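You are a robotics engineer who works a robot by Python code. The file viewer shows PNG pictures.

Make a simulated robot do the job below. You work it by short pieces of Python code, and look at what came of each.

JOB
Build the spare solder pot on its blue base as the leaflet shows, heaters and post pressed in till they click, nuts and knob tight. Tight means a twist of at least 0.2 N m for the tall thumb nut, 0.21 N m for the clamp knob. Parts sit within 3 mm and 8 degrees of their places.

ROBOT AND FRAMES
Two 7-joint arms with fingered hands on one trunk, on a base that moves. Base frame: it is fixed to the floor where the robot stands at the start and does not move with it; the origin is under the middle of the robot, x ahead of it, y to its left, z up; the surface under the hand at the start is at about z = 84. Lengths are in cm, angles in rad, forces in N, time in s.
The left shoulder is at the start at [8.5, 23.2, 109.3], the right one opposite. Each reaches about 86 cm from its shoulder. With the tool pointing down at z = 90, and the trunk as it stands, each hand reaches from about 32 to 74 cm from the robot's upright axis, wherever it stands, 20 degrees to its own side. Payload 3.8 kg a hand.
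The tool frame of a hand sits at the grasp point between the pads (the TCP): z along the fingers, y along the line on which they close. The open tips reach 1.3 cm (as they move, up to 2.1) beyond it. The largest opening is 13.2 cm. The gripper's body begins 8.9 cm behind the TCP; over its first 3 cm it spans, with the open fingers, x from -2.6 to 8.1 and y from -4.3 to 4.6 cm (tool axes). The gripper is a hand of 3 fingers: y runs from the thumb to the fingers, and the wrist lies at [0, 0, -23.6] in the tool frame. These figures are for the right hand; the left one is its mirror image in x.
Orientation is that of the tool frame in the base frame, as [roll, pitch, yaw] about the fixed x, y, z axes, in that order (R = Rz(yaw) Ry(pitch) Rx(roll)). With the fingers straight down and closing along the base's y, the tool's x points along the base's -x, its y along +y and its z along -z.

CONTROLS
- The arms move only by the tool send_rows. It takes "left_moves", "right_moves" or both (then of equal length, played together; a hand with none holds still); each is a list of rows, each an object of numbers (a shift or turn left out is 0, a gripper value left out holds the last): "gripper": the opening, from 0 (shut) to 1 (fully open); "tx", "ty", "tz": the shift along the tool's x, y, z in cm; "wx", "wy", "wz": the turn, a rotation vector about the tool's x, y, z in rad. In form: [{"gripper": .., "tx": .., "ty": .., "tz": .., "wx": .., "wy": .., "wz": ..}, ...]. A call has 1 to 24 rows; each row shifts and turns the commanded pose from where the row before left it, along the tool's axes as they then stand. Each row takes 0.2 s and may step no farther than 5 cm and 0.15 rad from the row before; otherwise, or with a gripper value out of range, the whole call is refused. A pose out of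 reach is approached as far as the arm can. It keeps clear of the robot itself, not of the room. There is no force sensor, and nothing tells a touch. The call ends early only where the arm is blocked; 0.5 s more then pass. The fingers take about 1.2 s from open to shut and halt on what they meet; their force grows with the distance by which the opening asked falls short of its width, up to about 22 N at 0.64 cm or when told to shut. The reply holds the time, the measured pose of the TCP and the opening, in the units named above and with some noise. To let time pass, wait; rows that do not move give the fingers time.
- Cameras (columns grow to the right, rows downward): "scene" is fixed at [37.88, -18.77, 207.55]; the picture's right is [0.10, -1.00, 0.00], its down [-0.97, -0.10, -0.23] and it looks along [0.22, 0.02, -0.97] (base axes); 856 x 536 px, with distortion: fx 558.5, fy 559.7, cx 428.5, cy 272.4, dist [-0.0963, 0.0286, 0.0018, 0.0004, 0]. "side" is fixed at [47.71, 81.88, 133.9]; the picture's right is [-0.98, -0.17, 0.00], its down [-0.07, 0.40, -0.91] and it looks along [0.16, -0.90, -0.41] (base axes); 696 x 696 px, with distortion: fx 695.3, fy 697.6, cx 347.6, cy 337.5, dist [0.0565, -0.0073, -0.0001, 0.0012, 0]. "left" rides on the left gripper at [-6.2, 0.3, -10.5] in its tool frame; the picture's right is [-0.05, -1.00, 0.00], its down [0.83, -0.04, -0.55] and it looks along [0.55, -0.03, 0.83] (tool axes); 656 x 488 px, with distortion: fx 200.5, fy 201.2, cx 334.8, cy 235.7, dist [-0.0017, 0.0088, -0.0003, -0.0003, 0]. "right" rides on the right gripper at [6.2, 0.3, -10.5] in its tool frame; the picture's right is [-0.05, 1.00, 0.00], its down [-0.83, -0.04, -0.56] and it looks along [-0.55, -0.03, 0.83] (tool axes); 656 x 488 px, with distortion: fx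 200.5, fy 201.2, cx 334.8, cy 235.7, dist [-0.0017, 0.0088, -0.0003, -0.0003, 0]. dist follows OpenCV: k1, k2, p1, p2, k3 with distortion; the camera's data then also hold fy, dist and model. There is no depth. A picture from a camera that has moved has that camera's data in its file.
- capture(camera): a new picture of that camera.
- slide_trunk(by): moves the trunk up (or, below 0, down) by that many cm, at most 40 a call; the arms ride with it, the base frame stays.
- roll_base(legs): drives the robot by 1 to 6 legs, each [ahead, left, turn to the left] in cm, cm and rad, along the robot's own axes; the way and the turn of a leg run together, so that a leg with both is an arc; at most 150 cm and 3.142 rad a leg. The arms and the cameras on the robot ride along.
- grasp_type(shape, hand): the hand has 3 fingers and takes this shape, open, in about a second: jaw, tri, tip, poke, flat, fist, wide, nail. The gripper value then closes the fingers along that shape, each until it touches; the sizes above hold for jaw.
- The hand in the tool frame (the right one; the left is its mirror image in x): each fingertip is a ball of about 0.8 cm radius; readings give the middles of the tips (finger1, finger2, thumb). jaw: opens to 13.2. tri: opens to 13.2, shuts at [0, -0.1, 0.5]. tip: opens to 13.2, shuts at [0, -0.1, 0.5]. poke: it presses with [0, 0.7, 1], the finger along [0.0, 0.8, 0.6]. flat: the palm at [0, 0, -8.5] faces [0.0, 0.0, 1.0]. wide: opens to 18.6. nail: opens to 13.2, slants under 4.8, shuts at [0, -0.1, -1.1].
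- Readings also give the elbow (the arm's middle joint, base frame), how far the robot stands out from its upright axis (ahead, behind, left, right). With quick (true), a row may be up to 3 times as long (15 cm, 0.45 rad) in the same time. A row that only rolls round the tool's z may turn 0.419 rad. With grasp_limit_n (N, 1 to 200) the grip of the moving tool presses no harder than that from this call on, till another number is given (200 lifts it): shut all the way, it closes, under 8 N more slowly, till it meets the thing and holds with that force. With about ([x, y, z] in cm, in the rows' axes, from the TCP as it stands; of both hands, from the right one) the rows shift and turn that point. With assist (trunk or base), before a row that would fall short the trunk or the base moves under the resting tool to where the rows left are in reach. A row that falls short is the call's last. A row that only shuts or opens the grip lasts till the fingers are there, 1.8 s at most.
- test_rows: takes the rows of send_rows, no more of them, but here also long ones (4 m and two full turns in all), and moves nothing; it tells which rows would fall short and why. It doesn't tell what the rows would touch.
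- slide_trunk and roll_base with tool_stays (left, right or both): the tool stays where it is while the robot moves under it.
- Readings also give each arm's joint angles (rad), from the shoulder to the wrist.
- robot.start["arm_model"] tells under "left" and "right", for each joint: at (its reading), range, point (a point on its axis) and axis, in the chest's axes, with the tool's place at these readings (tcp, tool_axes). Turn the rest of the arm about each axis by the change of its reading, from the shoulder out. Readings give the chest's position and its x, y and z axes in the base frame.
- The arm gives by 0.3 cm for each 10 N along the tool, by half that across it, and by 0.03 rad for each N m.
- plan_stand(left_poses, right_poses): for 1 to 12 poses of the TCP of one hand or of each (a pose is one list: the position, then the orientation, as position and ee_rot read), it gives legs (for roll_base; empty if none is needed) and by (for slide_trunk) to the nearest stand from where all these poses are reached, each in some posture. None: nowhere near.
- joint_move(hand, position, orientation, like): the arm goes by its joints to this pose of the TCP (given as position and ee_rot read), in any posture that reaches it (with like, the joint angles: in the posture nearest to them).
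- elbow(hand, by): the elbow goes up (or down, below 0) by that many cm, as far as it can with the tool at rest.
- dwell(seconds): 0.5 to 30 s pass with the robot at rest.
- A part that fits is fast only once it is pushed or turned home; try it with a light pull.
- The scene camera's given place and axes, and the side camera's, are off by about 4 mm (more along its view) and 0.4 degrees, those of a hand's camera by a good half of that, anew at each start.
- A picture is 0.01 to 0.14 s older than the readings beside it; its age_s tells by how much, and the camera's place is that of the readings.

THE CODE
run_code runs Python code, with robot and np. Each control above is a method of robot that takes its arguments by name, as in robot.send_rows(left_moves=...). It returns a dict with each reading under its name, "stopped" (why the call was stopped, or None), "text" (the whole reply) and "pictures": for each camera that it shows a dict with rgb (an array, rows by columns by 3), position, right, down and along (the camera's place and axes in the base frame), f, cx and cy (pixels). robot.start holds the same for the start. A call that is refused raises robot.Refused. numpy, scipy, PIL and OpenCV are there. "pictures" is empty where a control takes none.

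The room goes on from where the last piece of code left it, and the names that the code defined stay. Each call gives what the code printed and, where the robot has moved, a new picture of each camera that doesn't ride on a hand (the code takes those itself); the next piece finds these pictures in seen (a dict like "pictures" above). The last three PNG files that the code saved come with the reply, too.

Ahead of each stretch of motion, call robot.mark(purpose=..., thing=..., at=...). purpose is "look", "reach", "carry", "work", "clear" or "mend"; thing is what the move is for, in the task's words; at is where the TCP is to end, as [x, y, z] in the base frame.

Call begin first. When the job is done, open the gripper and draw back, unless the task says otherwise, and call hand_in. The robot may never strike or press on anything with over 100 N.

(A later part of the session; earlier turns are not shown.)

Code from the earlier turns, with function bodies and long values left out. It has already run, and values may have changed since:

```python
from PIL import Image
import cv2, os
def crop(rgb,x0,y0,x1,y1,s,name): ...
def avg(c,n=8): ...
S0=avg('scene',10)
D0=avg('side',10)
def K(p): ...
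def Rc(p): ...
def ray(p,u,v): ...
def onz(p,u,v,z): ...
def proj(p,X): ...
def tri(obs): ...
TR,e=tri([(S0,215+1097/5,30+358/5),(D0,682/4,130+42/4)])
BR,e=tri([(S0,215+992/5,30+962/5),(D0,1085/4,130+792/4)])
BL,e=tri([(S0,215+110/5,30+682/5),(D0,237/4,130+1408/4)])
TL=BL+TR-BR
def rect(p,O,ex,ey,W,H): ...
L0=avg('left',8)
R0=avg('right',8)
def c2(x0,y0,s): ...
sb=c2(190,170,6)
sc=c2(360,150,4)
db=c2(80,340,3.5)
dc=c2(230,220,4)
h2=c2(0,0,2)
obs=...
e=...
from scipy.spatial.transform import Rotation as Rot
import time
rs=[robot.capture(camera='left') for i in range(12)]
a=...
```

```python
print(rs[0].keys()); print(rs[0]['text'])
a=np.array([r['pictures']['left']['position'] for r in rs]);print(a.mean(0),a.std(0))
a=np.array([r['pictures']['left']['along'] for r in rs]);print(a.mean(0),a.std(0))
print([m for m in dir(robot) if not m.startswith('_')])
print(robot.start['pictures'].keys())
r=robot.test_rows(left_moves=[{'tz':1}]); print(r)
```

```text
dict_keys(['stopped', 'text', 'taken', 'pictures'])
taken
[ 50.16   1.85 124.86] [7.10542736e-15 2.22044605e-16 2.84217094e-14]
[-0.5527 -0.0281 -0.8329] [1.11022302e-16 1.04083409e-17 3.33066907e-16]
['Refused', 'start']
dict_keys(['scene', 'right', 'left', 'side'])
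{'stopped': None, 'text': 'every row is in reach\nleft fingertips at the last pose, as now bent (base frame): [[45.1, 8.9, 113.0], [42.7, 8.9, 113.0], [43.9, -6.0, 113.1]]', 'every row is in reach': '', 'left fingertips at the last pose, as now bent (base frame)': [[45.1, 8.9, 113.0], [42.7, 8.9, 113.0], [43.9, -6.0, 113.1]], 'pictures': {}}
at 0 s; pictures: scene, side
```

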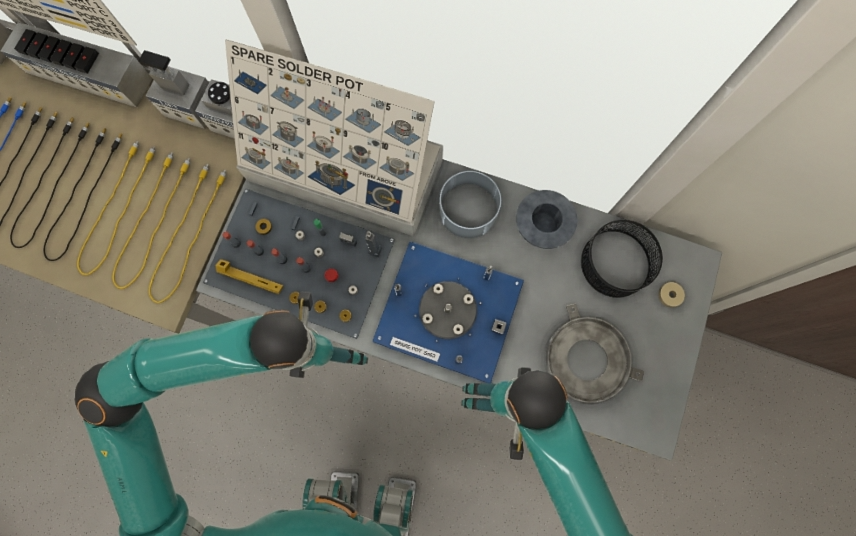

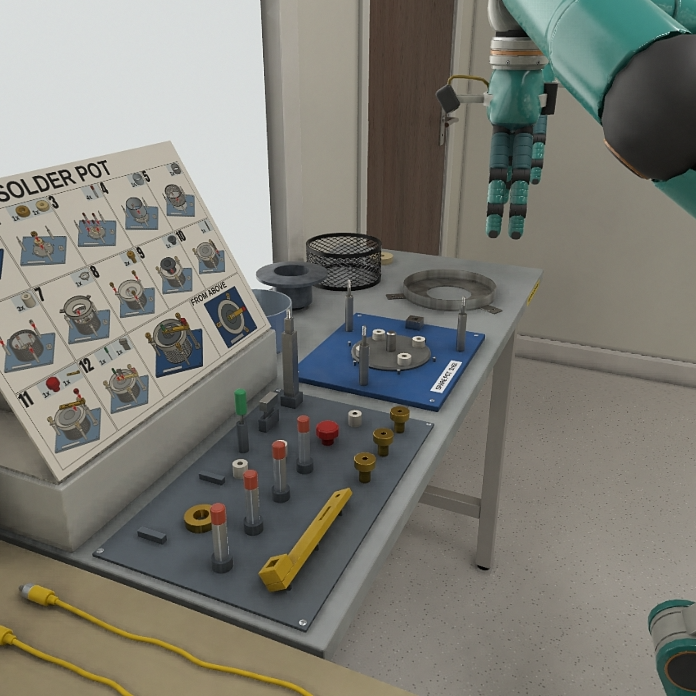

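```python
from scipy.optimize import least_squares
AM=robot.start['arm_model']
TH=-0.243
ea=np.array([np.cos(TH),np.sin(TH),0]); el=np.array([-np.sin(TH),np.cos(TH),0]); ez=np.array([0,0,1.])
def W(a,l,z): return a*ea+l*el+z*ez
def T_(X): X=np.array(X); return np.array([X@ea,X@el,X[2]])
def Rdown(psi): return Rot.from_euler('z',psi).as_matrix()@np.diag([-1.,1,-1])
def fk(h,q):
    m=AM[h]; R=np.eye(3); t=np.zeros(3); pts=[]
    for i in range(7):
        ax=np.array(m['axis'][i]);ax=ax/np.linalg.norm(ax); p=np.array(m['point'][i])
        pts.append(R@p+t)
        Ri=Rot.from_rotvec(ax*(q[i]-m['at'][i])).as_matrix()
        t=R@(p-Ri@p)+t; R=R@Ri
    return R@np.array(m['tcp'])+t, R@np.array(m['tool_axes']).T, pts
print(fk('left',AM['left']['at'])[:2])
CH0=(np.array(robot.start['chest position']),np.array(robot.start['chest axes']).T)
print(CH0[1]@fk('left',AM['left']['at'])[1])
def ik(h,p,R,ch,q0=None,w=0.02):
    m=AM[h]; lo,hi=np.array(m['range']).T; q0=np.array(m['at'] if q0 is None else q0)
    pc=ch[1].T@(p-ch[0]); Rc_=ch[1].T@R
    mid=(lo+hi)/2; half=(hi-lo)/2
    def f(q):
        P_,R_,_=fk(h,q)
        return np.r_[P_-pc,20*Rot.from_matrix(R_@Rc_.T).as_rotvec(),w*((q-mid)/half)**3*5,w*(q-q0)]
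    s=least_squares(f,np.clip(q0,lo+1e-3,hi-1e-3),bounds=(lo,hi),max_nfev=60)
    return s.x,np.linalg.norm(s.fun[:6]),np.minimum(s.x-lo,hi-s.x)
def chest_at(a0,l0,hd=TH):
    Rz=Rot.from_euler('z',hd).as_matrix(); return (W(a0,l0,0)+Rz@CH0[0],Rz@CH0[1])
TG={'left':{'ring':(66,40.6,85),'h1':(60.2,45.4,91),'arm':(53.5,38,85),'post':(69.2,13.9,96),'n1':(52.6,27,87),'n3':(52.6,15,87),'sp3':(58.7,15.7,85),'ctr':(61.8,-5.8,90),'psock':(61.7,-17.6,108),'stF':(51.7,-11.8,97),'stB':(71.7,-12,99)},
'right':{'sleeve':(85.2,-2.9,90),'cruc':(87.1,-20,91),'cage':(85,-39.2,91),'disc':(81.8,-53.3,85),'tray':(61.4,-38.8,85),'ctr':(61.8,-5.8,104)}}
for a0,l0 in [(18,0),(21,0),(21,-4),(24,-2)]:
    ch=chest_at(a0,l0); print('stand',a0,l0)
    for h in TG:
        for k,t in TG[h].items():
            q,e,mg=ik(h,W(*t),Rdown(TH+(0 if h=='left' else np.pi)),ch,q0=np.r_[AM[h]['at'][:6],0])
            print('  ',h,k,round(e,2),np.round(q,2),round(mg.min(),2),mg.argmin())
```

```text
(array([32.39,  1.48, 24.22]), array([[-8.920e-01,  1.000e-04,  4.521e-01],
       [-1.000e-04,  1.000e+00, -3.000e-04],
       [-4.521e-01, -3.000e-04, -8.920e-01]]))
[[-1.00004743e+00 -4.58000000e-05  2.01249000e-03]
 [-1.00000000e-04  1.00000000e+00 -3.00000000e-04]
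 [-2.01249000e-03 -3.12900000e-04 -1.00004743e+00]]
stand 18 0
   left ring 0.0 [ 1.76  1.69 -1.39  1.82 -1.4   1.37 -1.05] 0.64 5
   left h1 0.0 [ 1.65  1.94 -1.19  1.91 -1.29  1.47 -1.18] 0.54 5
   left arm 0.0 [ 1.43  2.01 -1.12  2.31 -1.39  1.25 -0.87] 0.21 3
   left post 0.0 [ 2.27  1.11 -1.51  1.73 -1.23  1.54 -0.48] 0.47 5
   left n1 0.0 [ 1.72  1.72 -1.17  2.46 -1.41  1.42 -0.4 ] 0.05 3
   left n3 0.0 [ 2.06  1.28 -1.43  2.43 -1.43  1.4   0.02] 0.08 3
   left sp3 0.0 [ 2.02  1.25 -1.49  2.22 -1.47  1.37 -0.16] 0.29 3
   left ctr 0.0 [ 2.28  0.6  -1.5   1.68 -1.3   1.42 -0.03] 0.59 5
   left psock 0.0 [ 2.64  0.22 -1.42  0.91 -1.03  1.74 -0.28] 0.27 5
   left stF 0.0 [ 2.44  0.45 -1.36  1.74 -1.17  1.5   0.23] 0.51 5
   left stB 0.0 [ 2.44  0.29 -1.54  0.86 -1.13  1.62 -0.49] 0.38 5
   right sleeve 16.3 [-1.03  2.57  1.57  1.67 -1.41  0.87 -0.62] 0.0 1
   right cruc 9.72 [-1.04  2.57  1.57  1.36 -1.35  1.13 -0.94] 0.0 1
   right cage 4.39 [-1.09  2.57  1.57  0.93 -1.32  1.38 -1.38] 0.0 1
   right disc 3.35 [-1.15  2.57  1.25  0.62 -1.04  1.28 -1.77] 0.0 0
   right tray 0.0 [-0.3   2.17  0.53  1.91 -1.2   1.12 -1.03] 0.4 1
   right ctr 5.49 [-0.57  2.57  1.57  1.87 -1.02  1.4  -0.36] 0.0 1
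stand 21 0
   left ring 0.0 [ 1.7   1.78 -1.34  1.93 -1.4   1.35 -1.01] 0.58 3
   left h1 0.0 [ 1.57  2.04 -1.14  2.01 -1.26  1.42 -1.18] 0.5 3
   left arm 0.0 [ 1.41  2.11 -1.13  2.4  -1.39  1.18 -0.87] 0.11 3
   left post 0.0 [ 2.27  1.16 -1.48  1.85 -1.23  1.54 -0.4 ] 0.47 5
   left n1 0.25 [ 0.88  1.26 -0.07  2.51 -1.47  2.01 -0.28] 0.0 3
   left n3 0.01 [ 1.51  1.07 -0.76  2.51 -1.49  1.85  0.17] 0.0 3
   left sp3 0.0 [ 2.01  1.27 -1.47  2.33 -1.49  1.37 -0.08] 0.18 3
   left ctr 0.0 [ 2.28  0.61 -1.48  1.78 -1.31  1.41  0.06] 0.6 5
   left psock 0.0 [ 2.64  0.26 -1.38  1.06 -1.02  1.72 -0.16] 0.29 5
   left stF 0.0 [ 2.44  0.44 -1.32  1.81 -1.17  1.49  0.33] 0.52 5
   left stB 0.0 [ 2.44  0.36 -1.51  1.06 -1.13  1.59 -0.36] 0.41 5
   right sleeve 14.85 [-1.02  2.57  1.57  1.7  -1.4   0.91 -0.59] 0.0 1
   right cruc 7.99 [-1.02  2.57  1.57  1.4  -1.34  1.19 -0.91] 0.0 1
   right cage 2.45 [-1.09  2.57  1.57  0.94 -1.31  1.46 -1.37] 0.0 1
   right disc 1.49 [-1.15  2.57  1.22  0.6  -1.01  1.35 -1.8 ] 0.0 1
   right tray 0.0 [-0.1   2.06  0.37  2.04 -1.28  1.18 -0.96] 0.48 3
   right ctr 4.72 [-0.54  2.57  1.57  1.93 -0.98  1.41 -0.3 ] 0.0 1
stand 21 -4
   left ring 0.0 [ 1.64  1.82 -1.32  1.85 -1.38  1.34 -1.15] 0.66 3
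   left h1 0.0 [ 1.55  2.08 -1.18  1.91 -1.24  1.41 -1.32] 0.49 1
   left arm 0.0 [ 1.5   2.17 -1.29  2.32 -1.37  1.17 -1.04] 0.19 3
   left post 0.0 [ 2.24  1.26 -1.48  1.88 -1.23  1.55 -0.48] 0.45 5
   left n1 0.0 [ 0.68  1.99 -0.19  2.49 -1.32  1.27 -0.58] 0.03 3
   left n3 0.49 [ 1.27  1.08 -0.47  2.51 -1.48  2.01  0.04] 0.0 3
   left sp3 0.0 [ 1.95  1.41 -1.44  2.36 -1.49  1.38 -0.19] 0.15 3
   left ctr 0.0 [ 2.26  0.73 -1.48  1.9  -1.32  1.41  0.05] 0.6 5
   left psock 0.0 [ 2.61  0.4  -1.37  1.25 -1.02  1.7  -0.12] 0.31 5
   left stF 0.0 [ 2.42  0.56 -1.32  1.95 -1.16  1.48  0.34] 0.52 5
   left stB 0.0 [ 2.43  0.49 -1.51  1.23 -1.14  1.58 -0.34] 0.43 5
   right sleeve 17.11 [-1.02  2.57  1.57  1.75 -1.42  0.84 -0.53] 0.0 1
   right cruc 9.51 [-1.02  2.57  1.57  1.47 -1.35  1.13 -0.83] 0.0 1
   right cage 2.86 [-1.07  2.57  1.57  1.05 -1.32  1.43 -1.26] 0.0 1
   right disc 0.84 [-1.15  2.57  1.32  0.7  -1.1   1.37 -1.68] 0.0 0
   right tray 0.0 [-0.26  2.15  0.55  2.08 -1.26  1.13 -0.85] 0.42 1
   right ctr 7.15 [-0.53  2.57  1.57  1.97 -0.99  1.3  -0.26] 0.0 1
stand 24 -2
   left ring 0.0 [ 1.59  1.89 -1.27  2.01 -1.38  1.31 -1.06] 0.51 3
   left h1 0.0 [ 1.58  2.16 -1.21  2.06 -1.23  1.37 -1.26] 0.4 1
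   left arm 0.0 [ 1.51  2.24 -1.3   2.45 -1.39  1.14 -0.97] 0.06 3
   left post 0.0 [ 2.25  1.26 -1.45  1.99 -1.22  1.54 -0.36] 0.46 5
   left n1 0.26 [-1.04  1.92  1.53  2.51 -1.41  1.35 -0.46] 0.0 3
   left n3 2.14 [ 1.36  1.   -0.58  2.51 -1.42  2.01  0.18] 0.0 3
   left sp3 0.0 [ 1.97  1.36 -1.43  2.46 -1.5   1.38 -0.05] 0.06 3
   left ctr 0.0 [ 2.28  0.67 -1.46  1.94 -1.32  1.4   0.16] 0.58 3
   left psock 0.0 [ 2.63  0.35 -1.33  1.27 -1.02  1.69 -0.03] 0.31 5
   left stF 0.0 [ 2.44  0.47 -1.29  1.95 -1.16  1.48  0.44] 0.53 0
   left stB 0.0 [ 2.44  0.47 -1.48  1.29 -1.14  1.57 -0.24] 0.44 5
   right sleeve 14.63 [-1.    2.57  1.57  1.77 -1.4   0.91 -0.52] 0.0 1
   right cruc 7.09 [-1.01  2.57  1.57  1.47 -1.33  1.22 -0.83] 0.0 1
   right cage 0.71 [-1.07  2.57  1.57  1.01 -1.31  1.52 -1.3 ] 0.0 1
   right disc 0.0 [-0.95  2.55  0.82  0.78 -0.75  1.28 -1.77] 0.02 1
   right tray 0.0 [ 0.04  1.96  0.32  2.18 -1.36  1.26 -0.84] 0.33 3
   right ctr 5.29 [-0.49  2.57  1.57  2.01 -0.94  1.36 -0.22] 0.0 1
at 0 s; pictures: none, as the robot has not moved
```

```python
def rpy(R): return Rot.from_matrix(R).as_euler('xyz')
for a0,l0 in [(21,-2)]:
    ch=chest_at(a0,l0); print('stand',a0,l0)
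    h='right'
    for k,t in TG[h].items():
      for seed in ([2.0,1.2,-1.4,1.5,-1.3,1.4,0],[2.0,1.2,1.4,1.5,1.3,1.4,0]):
        q,e,mg=ik(h,W(*t),Rdown(TH+np.pi),ch,q0=np.array(seed))
        print('  ',h,k,round(e,2),np.round(q,2),round(mg.min(),2),mg.argmin(), np.round(fk(h,q)[2][3],0))
lp=[list(W(*t))+list(rpy(Rdown(TH))) for t in TG['left'].values()]
rp=[list(W(*t))+list(rpy(Rdown(TH+np.pi))) for t in TG['right'].values()]
print(robot.plan_stand(left_poses=lp,right_poses=rp)['text'])
print(robot.plan_stand(left_poses=lp)['text'])
print(robot.plan_stand(right_poses=rp)['text'])
```

```text
stand 21 -2
   right sleeve 0.0 [ 2.21  0.44 -1.57  0.73 -1.27  1.54 -0.82] 0.47 5 [ 30. -19.  22.]
   right sleeve 19.45 [ 2.68 -0.37  2.57  1.87  2.14  1.12  3.  ] 0.0 6 [17.  1. 20.]
   right cruc 0.0 [ 2.16  0.82 -1.59  0.94 -1.27  1.54 -1.01] 0.47 5 [ 28. -32.  23.]
   right cruc 14.93 [ 2.7  -0.05  2.57  1.87  1.89  0.95  3.  ] 0.0 2 [18. -6. 26.]
   right cage 0.0 [ 2.07  1.18 -1.57  1.   -1.3   1.55 -1.31] 0.46 5 [ 24. -42.  20.]
   right cage 11.47 [2.68 0.34 2.53 1.77 1.57 0.78 3.  ] 0.0 6 [ 19. -18.  31.]
   right disc 0.0 [ 1.85  1.31 -1.5   0.84 -1.32  1.47 -1.64] 0.54 5 [ 23. -46.  15.]
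   right disc 8.93 [2.33 0.46 2.25 1.52 1.57 1.07 3.  ] 0.0 6 [ 28. -24.  25.]
   right tray 0.0 [ 1.56  1.83 -1.18  2.16 -1.42  1.34 -0.84] 0.35 3 [  8. -54.  12.]
   right tray 2.1 [ 2.33 -0.08  2.02  2.23  1.57  1.43  3.  ] 0.0 6 [27. -8. 20.]
   right ctr 0.0 [ 2.46  0.94 -1.37  1.86 -1.05  1.63 -0.1 ] 0.38 5 [ 20. -33.  29.]
   right ctr 17.89 [ 2.84 -0.4   1.99  2.3   1.34  2.01  3.  ] 0.0 6 [12.  2. 22.]
legs: [[22.5, -15.0, 0.0]]
by: 0.0
legs: [[22.5, -22.5, 0.0]]
by: 0.0
legs: [[30.0, -7.5, 0.0]]
by: 0.0
at 0 s; pictures: scene, side
```

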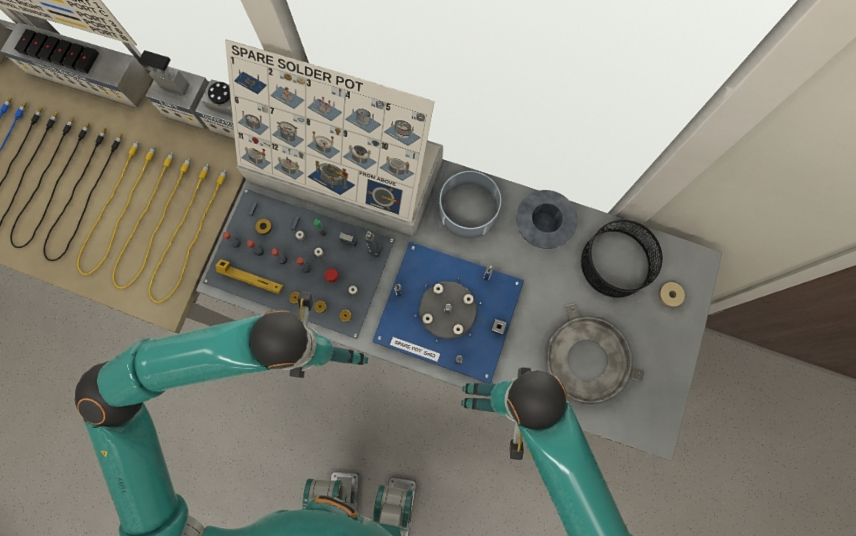

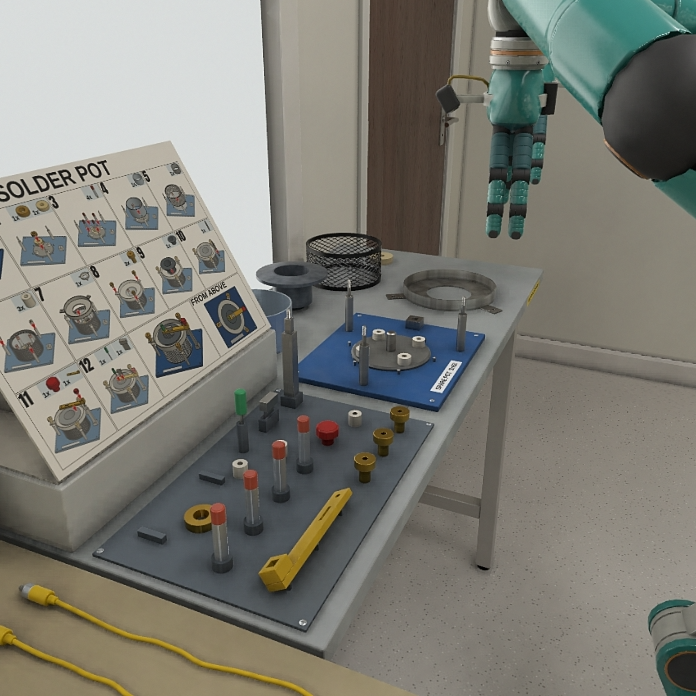

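```python
LOG=[]; VIEWS={'L0':L0,'R0':R0}
def note_reading(r):
    global LAST
    LAST=r
    if r.get('stopped'): print('STOPPED:',r['stopped'])
    return r
robot.mark(purpose='reach',thing='spare solder pot parts on the bench',at=[59.7,-43.5,113.3])
r=note_reading(robot.roll_base(legs=[[20,-12,0]]))
print(r['text']); print(r['pictures'].keys())
L1=avg('left',6); R1=avg('right',6); VIEWS.update(L1=L1,R1=R1)
for p in (L1,R1): print({k:v for k,v in p.items() if k in('position','right','down','along')})
crop(L1['rgb'],120,0,620,330,3,'a.png'); crop(R1['rgb'],130,60,530,400,3,'b.png')
```

```text
time: 2.3
left_position: [63.76, -10.48, 114.37]
left_ee_rot: [-3.14, 0.002, -3.14]
left_finger_gap: 13.2
left_shape: jaw
left_fingertips: [[-1.18, 7.39, 0.51], [1.11, 7.36, 0.45], [0.01, -7.51, 0.47]]
left_joint angles: [2.602, 0.805, -1.328, 1.44, -0.983, 1.855, -0.26]
left_elbow: [54.16, 15.96, 128.18]
right_position: [59.65, -43.38, 113.52]
right_ee_rot: [-3.141, 0.003, -3.139]
right_finger_gap: 13.18
right_shape: jaw
right_fingertips: [[1.23, 7.4, 0.58], [-1.21, 7.38, 0.5], [0.04, -7.46, 0.44]]
right_joint angles: [0.407, 2.428, 0.452, 1.686, -0.707, 1.712, 2.101]
right_elbow: [33.73, -56.42, 130.37]
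trunk travel left (down, up): [-37.5, 10.7]
robot x, y, heading: [19.66, -12.19, 0.006]
stands out: [52.6, 28.0, 34.5, 52.5]
chest position: [23.95, -12.07, 107.27]
chest axes: [[0.893, 0.0014, -0.45], [-0.0016, 1.0, -0.0003], [0.45, 0.001, 0.893]]
dict_keys([])
{'position': array([ 69.99, -10.05, 124.77]), 'right': array([ 5.400e-02, -9.986e-01,  6.000e-04]), 'down': array([-0.8316, -0.0446,  0.5536]), 'along': array([-0.5528, -0.0304, -0.8328])}
{'position': array([ 53.5 , -43.06, 124.02]), 'right': array([ 5.080e-02,  9.987e-01, -5.000e-04]), 'down': array([ 0.8291, -0.0419,  0.5574]), 'along': array([ 0.5567, -0.0287, -0.8302])}
at 2 s; pictures: scene, side, a.png, b.png
```

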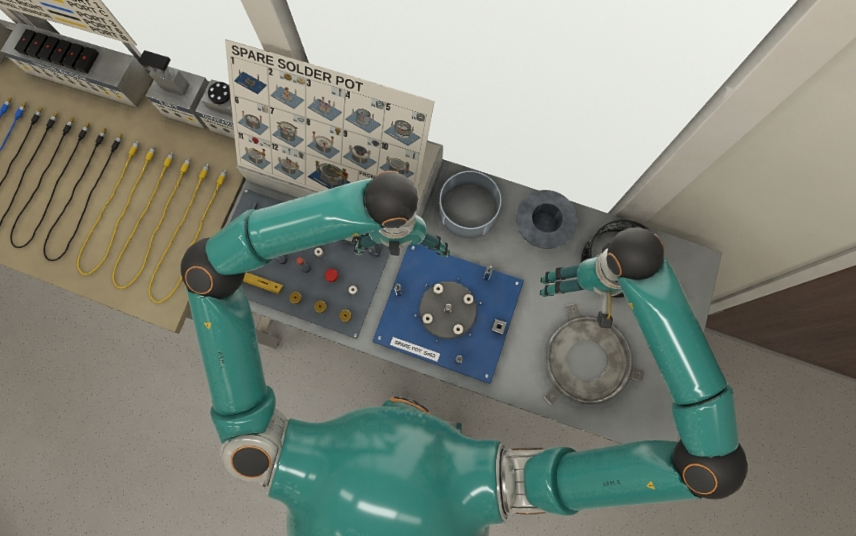

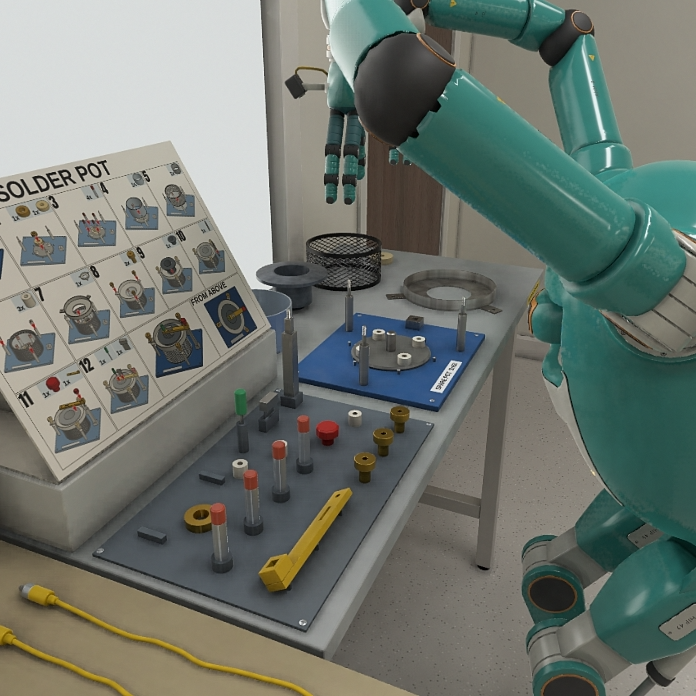

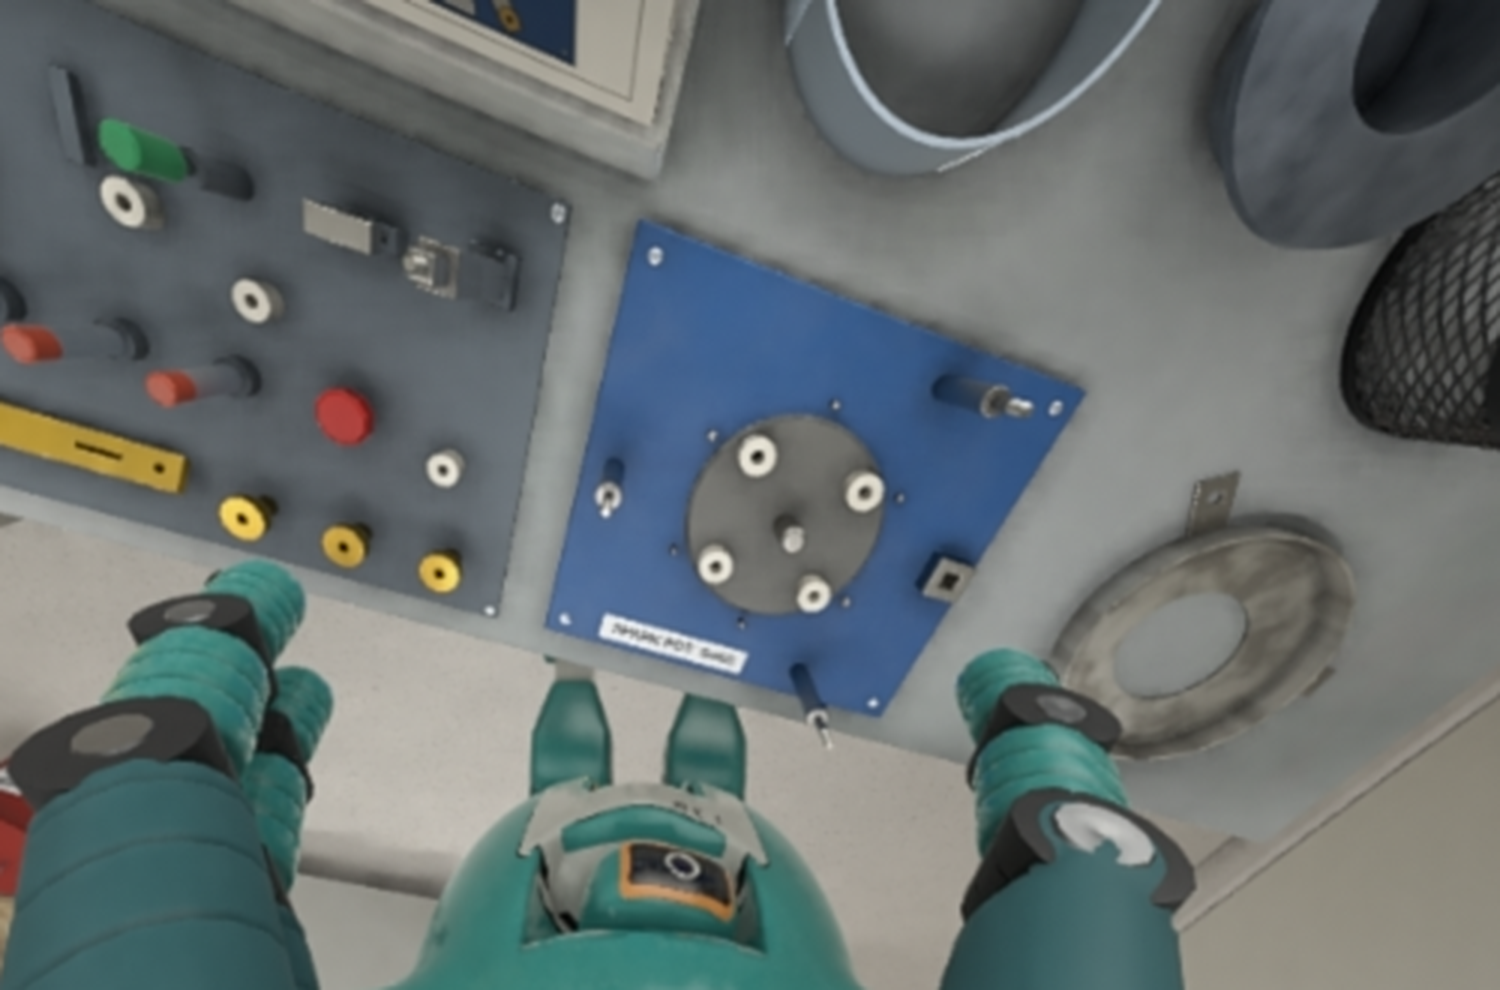

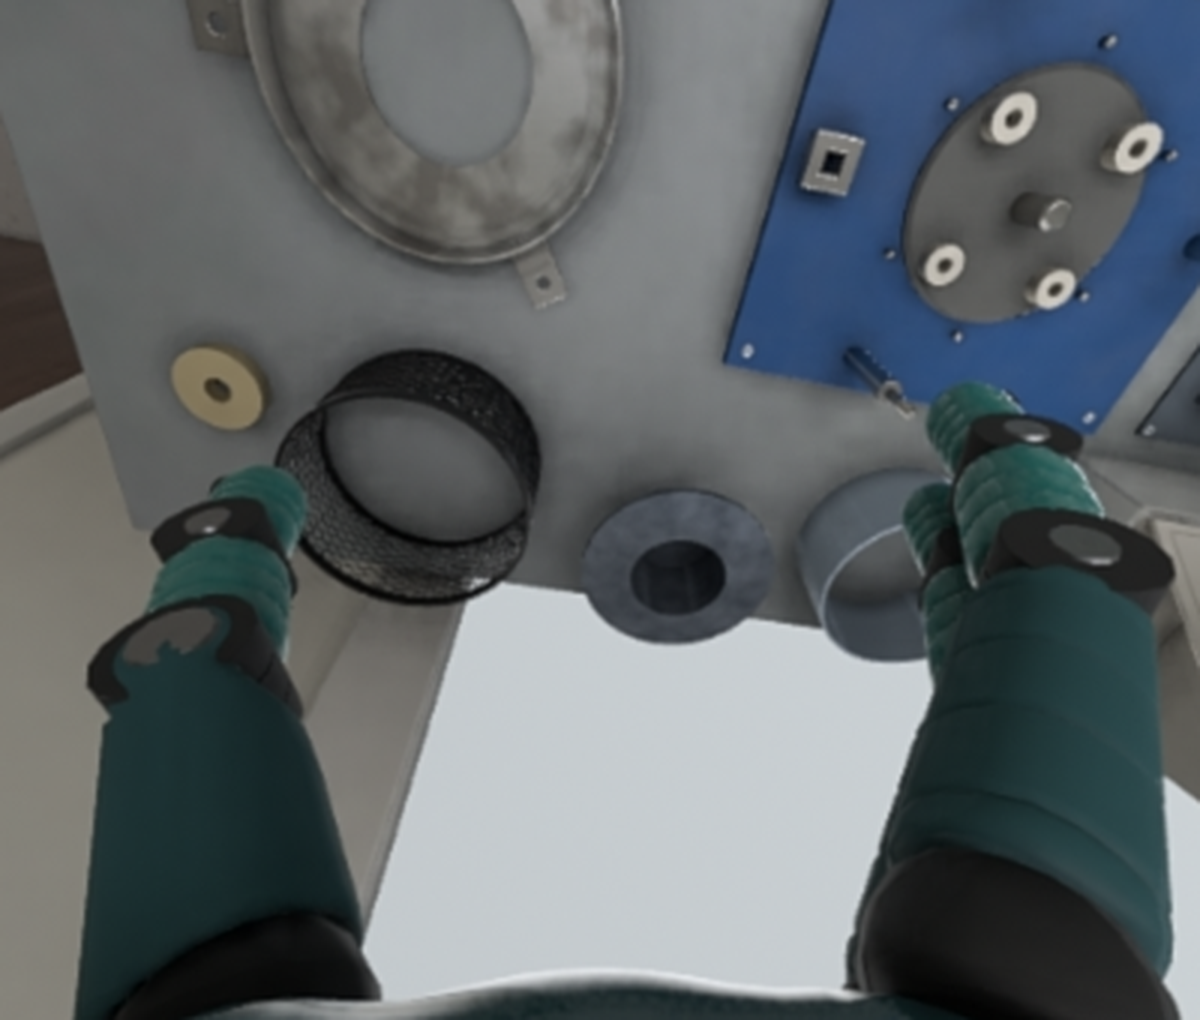

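```python
from scipy.ndimage import map_coordinates, gaussian_filter
from PIL import ImageDraw
def chan(p,w=(1/3,1/3,1/3)): return np.asarray(p['rgb'],float)@np.array(w,float)
def rays(p,uv):
    x=cv2.undistortPointsIter(np.array(uv,float).reshape(-1,1,2),K(p),np.array(p['dist'],float),None,None,(3,30,1e-9))[:,0]
    d=np.c_[x,np.ones(len(x))]@Rc(p); return d/np.linalg.norm(d,axis=1)[:,None]
def basis(n):
    n=np.array(n,float);n/=np.linalg.norm(n); e1=np.cross([0,1,0],n) if abs(n[1])<.9 else np.cross([1,0,0],n); e1/=np.linalg.norm(e1); return e1,np.cross(n,e1),n
def cpts(C,r,ang,n=(0,0,1)):
    e1,e2,_=basis(n); return np.array(C)+r*(np.cos(ang)[:,None]*e1+np.sin(ang)[:,None]*e2)
def edges(img,uv,nr,search,pol,rgb=None):
    s=np.arange(-search-1,search+1.01,0.25); Pn=uv[:,None,:]+s[None,:,None]*nr[:,None,:]
    tg=np.c_[-nr[:,1],nr[:,0]]
    def samp(im): return sum(map_coordinates(im,[(Pn+k*tg[:,None,:])[...,1],(Pn+k*tg[:,None,:])[...,0]],order=3,mode='nearest') for k in(-.6,0,.6))/3
    if rgb is None:
        v=samp(img); g=-(v[:,4:]-v[:,:-4]); g=g*pol if pol else abs(g)
    else:
        g=np.sqrt(sum((lambda v:(v[:,4:]-v[:,:-4])**2)(samp(rgb[...,c])) for c in range(3))/3)
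    s=s[2:-2]; i=np.clip(g.argmax(1),1,g.shape[1]-2); j=np.arange(len(g)); a,b,c=g[j,i-1],g[j,i],g[j,i+1]
    off=s[i]+np.clip(0.25*0.5*(a-c)/np.where(abs(a-2*b+c)<1e-9,1e-9,a-2*b+c),-.25,.25)
    ok=(abs(off)<search+.2)&(uv[:,0]>2)&(uv[:,1]>2)&(uv[:,0]<img.shape[1]-3)&(uv[:,1]<img.shape[0]-3)
    return uv+off[:,None]*nr,b*ok
def circ(p,C,r,pol=1,search=2.5,w=(1/3,1/3,1/3),arc=None,N=60,fixr=False,minst=6,n=(0,0,1),it=3,color=False):
    img=chan(p,w); C=np.array(C,float); e1,e2,n=basis(n); o=np.array(p['position'],float)
    ang=np.linspace(0,2*np.pi,N,endpoint=False) if arc is None else np.concatenate([np.linspace(a,b,max(4,int(N*(b-a)/6.28))) for a,b in arc])
    for k in range(it):
        uv=proj(p,cpts(C,r,ang,n)); tg=proj(p,cpts(C,r,ang+.01,n))-uv; tg/=np.linalg.norm(tg,axis=1)[:,None]
        nr=np.c_[tg[:,1],-tg[:,0]]; nr*=np.sign(np.sum(nr*(proj(p,cpts(C,r*1.01,ang,n))-uv),1))[:,None]
        E,st=edges(img,uv,nr,search if k==0 else min(search,1.5),pol,np.asarray(p['rgb'],float) if color else None); ok=st>minst
        if ok.sum()<6: return None
        d=rays(p,E[ok]); X=o+d*(((C-o)@n)/(d@n))[:,None]; xy=np.c_[(X-C)@e1,(X-C)@e2]
        sc_=np.linalg.norm(C-o)/p['f']
        s=least_squares(lambda x:(np.linalg.norm(xy-x[:2],axis=1)-(r if fixr else x[2]))/sc_,[0,0,r],loss='cauchy',f_scale=0.3)
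        C=C+s.x[0]*e1+s.x[1]*e2; r=r if fixr else s.x[2]
    return dict(C=C,r=r,uv=proj(p,C),rms=float(np.median(abs(s.fun))),E=E[ok],n=int(ok.sum()),nrm=n)
def blob(p,u,v,rad=3,sign=1,w=(1,0,0)):
    img=chan(p,w)*sign
    for k in range(4):
        x,y=np.meshgrid(np.arange(int(u)-rad-3,int(u)+rad+5),np.arange(int(v)-rad-3,int(v)+rad+5))
        x=x.clip(0,img.shape[1]-1);y=y.clip(0,img.shape[0]-1)
        d=np.hypot(x-u,y-v); a=img[y,x]; bg=np.median(a[(d>rad)&(d<rad+2)]); a=(a-bg)*(d<=rad); a=np.clip(a-0.25*a.max(),0,0.35*a.max())
        u,v=(a*x).sum()/a.sum(),(a*y).sum()/a.sum()
    return u,v
def tile(p,u,v,rad,size=200,pts=(),lines=(),label='',gain=1.0):
    s=size/(2*rad); M=np.array([[s,0,size/2-s*u],[0,s,size/2-s*v]])
    a=cv2.warpAffine(np.asarray(p['rgb'],np.float32),M,(size,size),flags=cv2.INTER_CUBIC)
    im=Image.fromarray((a*gain).clip(0,255).astype(np.uint8)); d=ImageDraw.Draw(im)
    f=lambda q:(size/2+s*(q[0]-u),size/2+s*(q[1]-v))
    for i,L in enumerate(lines): d.line([f(q) for q in L],fill=['cyan','magenta','yellow','lime'][i%4],width=1)
    for q in pts: x,y=f(q); d.ellipse([x-1,y-1,x+1,y+1],fill='red')
    d.text((2,2),label,fill='yellow'); return im
def montage(ts,name,cols=6):
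    w,h=ts[0].size; cols=min(cols,len(ts)); im=Image.new('RGB',(w*cols,h*((len(ts)+cols-1)//cols)))
    for i,t in enumerate(ts): im.paste(t,(w*(i%cols),h*(i//cols)))
    im.save(name)
def cline(p,C,r,n=(0,0,1)): return proj(p,cpts(C,r,np.linspace(0,2*np.pi,60),n))
S1=avg('scene',8); D1=avg('side',6)
VIEWS.update(S=S0,D=D0)
l1=c2(120,0,3); r1=c2(130,60,3)
OB={}  # (view,point)->uv
nm={id(S0):'S',id(D0):'D',id(L0):'L0',id(R0):'R0'}
for k,o in obs.items():
    for p,u,v in o: OB[nm[id(p)],k]=(u,v)
for k,X in dict(b_fl=(565,619),b_fr=(873,703),b_br=(1055,408),b_bl=(655,256),t_fr=(490,610),t_br=(558,212),s_fl=(715,565),s_fr=(814,595),s_br=(865,492),s_bl=(757,456),pin=(793,541),psock=(950,580),n1=(242,518),n2=(343,547),n3=(439,573),sp1=(123,202),sp2=(251,301),sp3=(442,469),knob=(343,417),armhole=(159,468),armslot=(99,451),trayB=(1214,497),stL=(606,511),stB=(1027,407),stF=(826,742)).items(): OB['L1',k]=l1(*X)
for k,X in dict(b_br=(747,351),b_bl=(1090,417),t_br=(1149,429),s_fl=(1138,147),s_fr=(1013,118),s_br=(945,265),s_bl=(1055,289),pin=(1056,214),psock=(833,163),trayB=(543,283),trayR=(216,22),disc=(216,389),cruc=(678,577),stB=(908,411)).items(): OB['R1',k]=r1(*X)
PT={k:tri(o)[0] for k,o in obs.items()}
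RAD={'s_':1.15,'n':1.25,'sp':1.0,'knob':1.5,'disc':2.8,'ring':1.95}
def refine(vn,k,uv):
    p=VIEWS[vn]
    if k[:2] in('b_','t_'):
        rad=max(2,int(round(0.55*p['f']/np.dot(PT[k]-p['position'],p['along'])))+1)
        return blob(p,*uv,rad=rad),None
    r=[v for kk,v in RAD.items() if k.startswith(kk)]
    if not r: return uv,None
    f=circ(p,onz(p,*uv,PT[k][2]),r[0],pol=1,search=2,w=(1,0,0))
    return (tuple(f['uv']),f) if f else (uv,None)
ts=[];OBR={}
for (vn,k),uv in OB.items():
    u2,f=refine(vn,k,uv); OBR[vn,k]=u2
    if f: ts.append(tile(VIEWS[vn],*u2,max(10,1.4*abs(f['E']-f['uv']).max()),130,pts=list(f['E'])+[u2],label='%s %s %.2f %.2f'%(vn,k,f['r'],f['rms'])))
    elif k[:2] in('b_','t_'): ts.append(tile(VIEWS[vn],*u2,8,130,pts=[u2],label=vn+k))
montage(ts,'a.png',11)
```

```text
at 2 s; pictures: a.png
```

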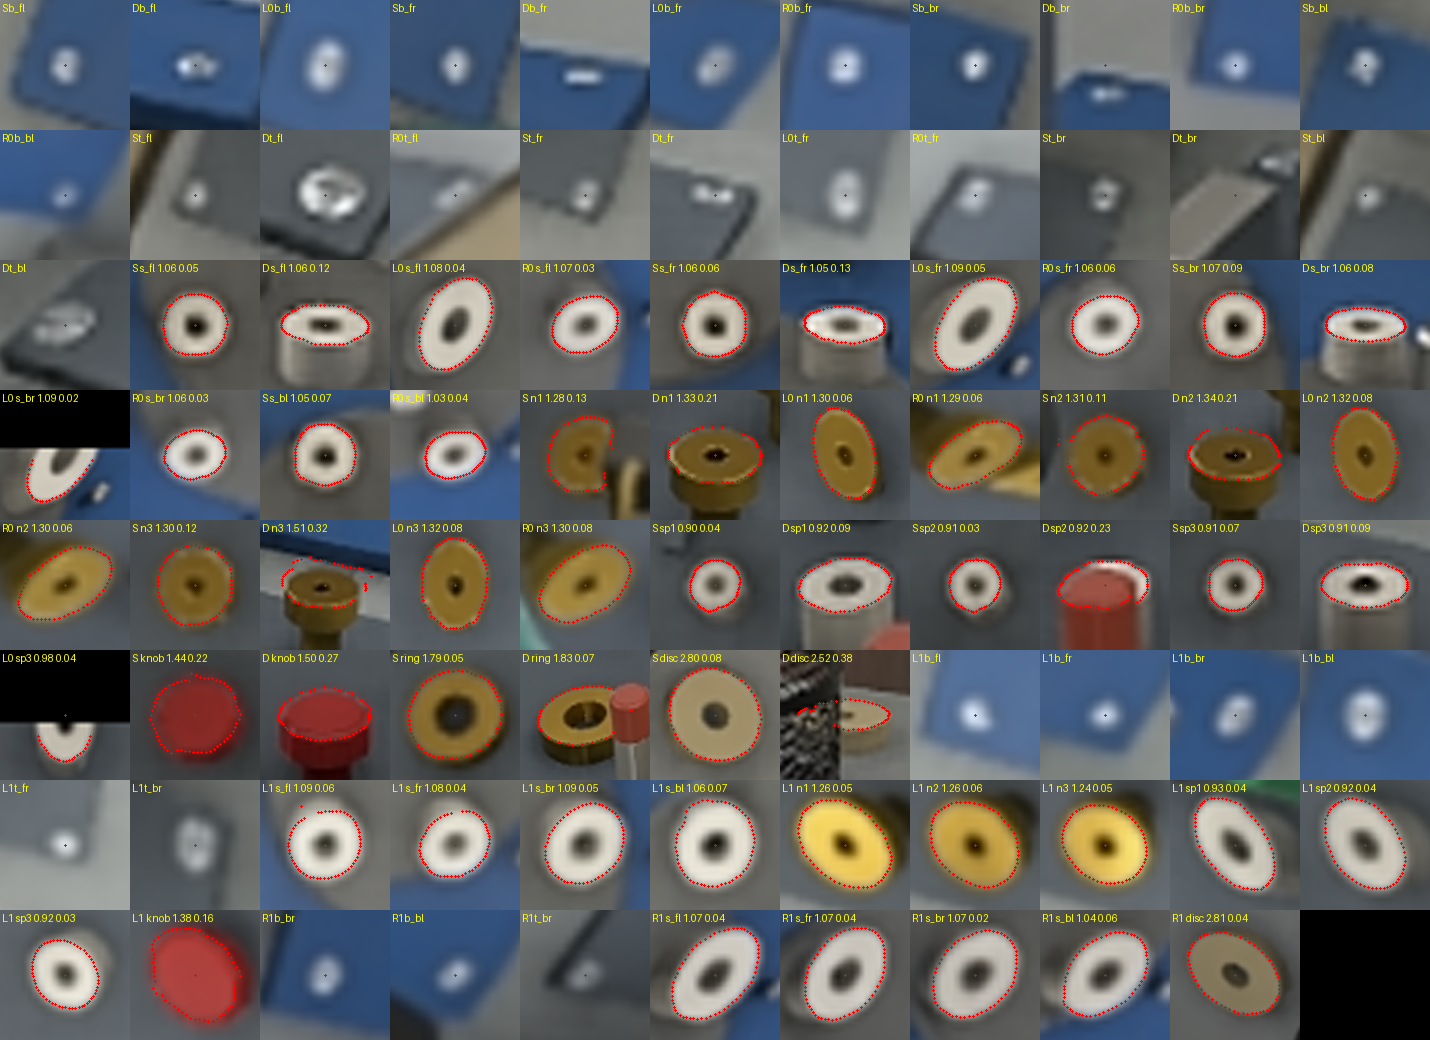

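```python
SG={}
for key in OBR: SG[key]=0.15 if (key[1][:2] in('s_','sp') or key[1] in('n1','n2','n3','ring','disc')) else (0.25 if key[1][:2] in('b_','t_') else 0.6)
for key in [('D','b_br'),('D','t_br'),('D','n3'),('D','sp2'),('D','disc'),('L0','sp3'),('S','n1')]: OBR[key]=OB[key]; SG[key]=0.7
for key in OBR:
    if key[0]=='D' and key[1] in('n1','n2'): SG[key]=0.4
def camof(vn): return {'S':'scene','D':'side','L':'left','R':'right'}[vn[0]]
CAL={c:np.zeros(6) for c in['scene','side','left','right']}; VN={}
def corr(p,d):
    R=Rc(p).T; q=dict(p); q['position']=np.array(p['position'])+R@d[:3]; R2=R@Rot.from_rotvec(d[3:]).as_matrix()
    q['right'],q['down'],q['along']=R2.T; return q
GROUPS=[['b_fl','b_fr','b_br','b_bl'],['t_fl','t_fr','t_br','t_bl'],['s_fl','s_fr','s_br','s_bl'],['n1','n2','n3'],['sp1','sp2','sp3'],['h1','h2','h3','h4'],['stL','stB','stF'],['trayB','trayR','trayF']]
EXTRA=[]
def BA(verbose=True):
    global PT
    keys=[k for k in OBR]; pn=sorted({k for _,k in keys}); vns=sorted({v for v,_ in keys}); hv=[v for v in vns if v[0] in'LR']; cams=list(CAL)
    x0=np.r_[np.concatenate([CAL[c] for c in cams]),np.concatenate([VN.get(v,np.zeros(6)) for v in hv]),np.concatenate([PT[k] for k in pn])]
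    byv={v:[k for vv,k in keys if vv==v] for v in vns}
    nrm={v:(lambda d:d[:,:2]/d[:,2:])(rays(VIEWS[v],[OBR[v,k] for k in byv[v]])@Rc(VIEWS[v]).T) for v in vns}
    sg={v:np.array([SG[v,k] for k in byv[v]])[:,None] for v in vns}; idx={v:[pn.index(k) for k in byv[v]] for v in vns}
    def un(x): return dict(zip(cams,x[:24].reshape(4,6))),dict(zip(hv,x[24:24+6*len(hv)].reshape(-1,6))),x[24+6*len(hv):].reshape(-1,3)
    def f(x,det=False):
        C,V,X=un(x); out=[];dd={}
        for v in vns:
            q=corr(VIEWS[v],C[camof(v)]+V.get(v,0)); Y=(X[idx[v]]-q['position'])@Rc(q).T
            e=(Y[:,:2]/Y[:,2:]-nrm[v])*q['f']; dd[v]=e; e=e/sg[v]; out.append((np.sign(e)*np.sqrt(2*4*(np.sqrt(1+e*e/4)-1))).ravel())
        if det: return dd
        for c in cams: out.append(C[c]/(np.array([.4,.4,.7,.007,.007,.007]) if c in('scene','side') else np.array([.22,.22,.22,.004,.004,.004])))
        for v in hv: out.append(V[v]/np.array([.05,.05,.05,.001,.001,.001]))
        for g in GROUPS:
            z=np.array([X[pn.index(k),2] for k in g if k in pn]); out.append((z-z.mean())/0.02)
        D_=dict(zip(pn,X))
        for e in EXTRA: out.append(np.atleast_1d(e(D_,C)))
        return np.concatenate(out)
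    s=least_squares(f,x0,method='lm'); C,V,X=un(s.x); CAL.update(C); VN.update(V); PT.update(dict(zip(pn,X)))
    cov=np.linalg.inv(s.jac.T@s.jac); sd=np.sqrt(np.diag(cov))
    if verbose:
        print('chi2/dof',round(2*s.cost/(len(s.fun)-len(x0)),2))
        for i,c in enumerate(cams): print(c,np.round(CAL[c][:3],2),np.round(CAL[c][3:],4),'+-',np.round(sd[6*i:6*i+3],2),np.round(sd[6*i+3:6*i+6],4))
        dd=f(s.x,True)
        print('outliers',[(v,k,np.round(e,1).tolist()) for v in vns for k,e in zip(byv[v],dd[v]) if np.abs(e).max()>3*SG[v,k]])
    return V
def CV(vn): return corr(VIEWS[vn],CAL[camof(vn)]+VN.get(vn,0))
V=BA()
for v in V: print(v,np.round(V[v],3))
for k in PT: print(k,np.round(PT[k],2),np.round(T_(PT[k]),2))
```

```text
chi2/dof 0.44
scene [-0.2  -0.42 -0.4 ] [ 0.0019 -0.007   0.0006] +- [0.26 0.29 0.25] [0.0024 0.0022 0.0017]
side [ 0.14  0.07 -0.32] [-0.0022 -0.0026 -0.0024] +- [0.22 0.2  0.29] [0.0014 0.0017 0.0017]
left [ 0.24 -0.13  0.14] [-0.0033 -0.0011 -0.0021] +- [0.15 0.15 0.15] [0.002  0.0016 0.0017]
right [ 0.13 -0.02 -0.17] [-0.0035  0.003  -0.0008] +- [0.16 0.16 0.15] [0.0021 0.0016 0.0016]
outliers [('D', 'b_fr', [-0.1, 1.0]), ('L0', 'sp3', [0.1, -2.5])]
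L0 [ 0.002 -0.027  0.059 -0.    -0.    -0.   ]
L1 [ 0.01   0.021 -0.052  0.    -0.    -0.   ]
R0 [ 0.023  0.033 -0.002 -0.001  0.     0.001]
R1 [-0.016 -0.034 -0.007  0.     0.    -0.001]
b_fl [50.97 -5.42 84.98] [50.78  7.   84.98]
b_fr [ 45.04 -29.61  84.99] [ 50.84 -17.9   84.99]
b_br [ 66.23 -34.83  84.98] [ 72.66 -17.87  84.98]
b_bl [ 72.14 -10.64  84.98] [72.58  7.03 84.98]
t_fl [59.92 36.3  84.32] [49.42 49.65 84.32]
t_fr [5.100e+01 7.000e-02 8.432e+01] [49.48 12.34 84.32]
t_br [73.64 -5.49 84.32] [72.79 12.39 84.32]
t_bl [82.52 30.76 84.33] [72.7  49.71 84.33]
s_fl [ 56.04 -15.6   86.71] [58.15 -1.66 86.71]
s_fr [ 54.36 -22.48  86.7 ] [58.17 -8.74 86.7 ]
s_br [ 61.24 -24.18  86.7 ] [65.26 -8.73 86.7 ]
s_bl [ 62.93 -17.29  86.7 ] [65.24 -1.64 86.7 ]
pin [ 58.68 -19.89  88.59] [61.74 -5.18 88.59]
psock [ 55.86 -31.37  86.53] [ 61.77 -17.01  86.53]
n1 [57.66 14.01 87.28] [52.6  27.48 87.28]
n2 [56.24  8.19 87.29] [52.62 21.48 87.29]
n3 [54.82  2.36 87.28] [52.64 15.49 87.28]
sp1 [72.51 15.63 85.9 ] [66.62 32.62 85.9 ]
sp2 [68.9  10.71 85.91] [64.3  26.98 85.91]
sp3 [60.91  1.71 85.9 ] [58.71 16.32 85.9 ]
knob [63.68  6.9  86.66] [60.15 22.02 86.66]
ring [73.94 24.71 85.28] [65.83 41.77 85.28]
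h1 [69.41 30.64 91.42] [60.   46.44 91.42]
h2 [67.99 24.81 91.42] [60.02 40.44 91.42]
h3 [66.61 19.03 91.42] [60.08 34.5  91.42]
h4 [65.2  13.18 91.42] [60.11 28.48 91.42]
probe [73.81 10.37 92.68] [69.15 27.82 92.68]
wiper [72.17  4.2  88.53] [69.04 21.44 88.53]
posttop [70.69 -2.14 98.65] [69.13 14.94 98.65]
armsq [63.67 32.01 86.76] [54.1  46.39 86.76]
armhole [59.92 19.21 85.52] [53.54 33.06 85.52]
armslot [60.72 22.43 85.48] [53.54 36.38 85.48]
stL [61.35 -8.77 94.11] [61.65  6.25 94.11]
stB [ 67.01 -27.9   94.11] [ 71.75 -10.95  94.11]
stF [ 47.61 -23.11  94.12] [ 51.77 -10.97  94.12]
disc [ 67.09 -70.35  85.33] [ 82.04 -52.14  85.33]
cruc [ 80.15 -39.75  91.  ] [ 87.36 -19.29  91.  ]
cage [ 73.37 -57.55  91.29] [ 85.06 -38.21  91.29]
sleeve [ 82.9  -22.53  90.52] [85.89 -1.92 90.52]
trayB [ 61.66 -47.81  84.06] [ 71.35 -31.57  84.06]
trayR [ 48.42 -63.14  84.06] [ 62.19 -49.63  84.06]
trayF [ 41.72 -43.92  84.06] [ 51.07 -32.6   84.06]
at 2 s; pictures: none, as the robot has not moved
```

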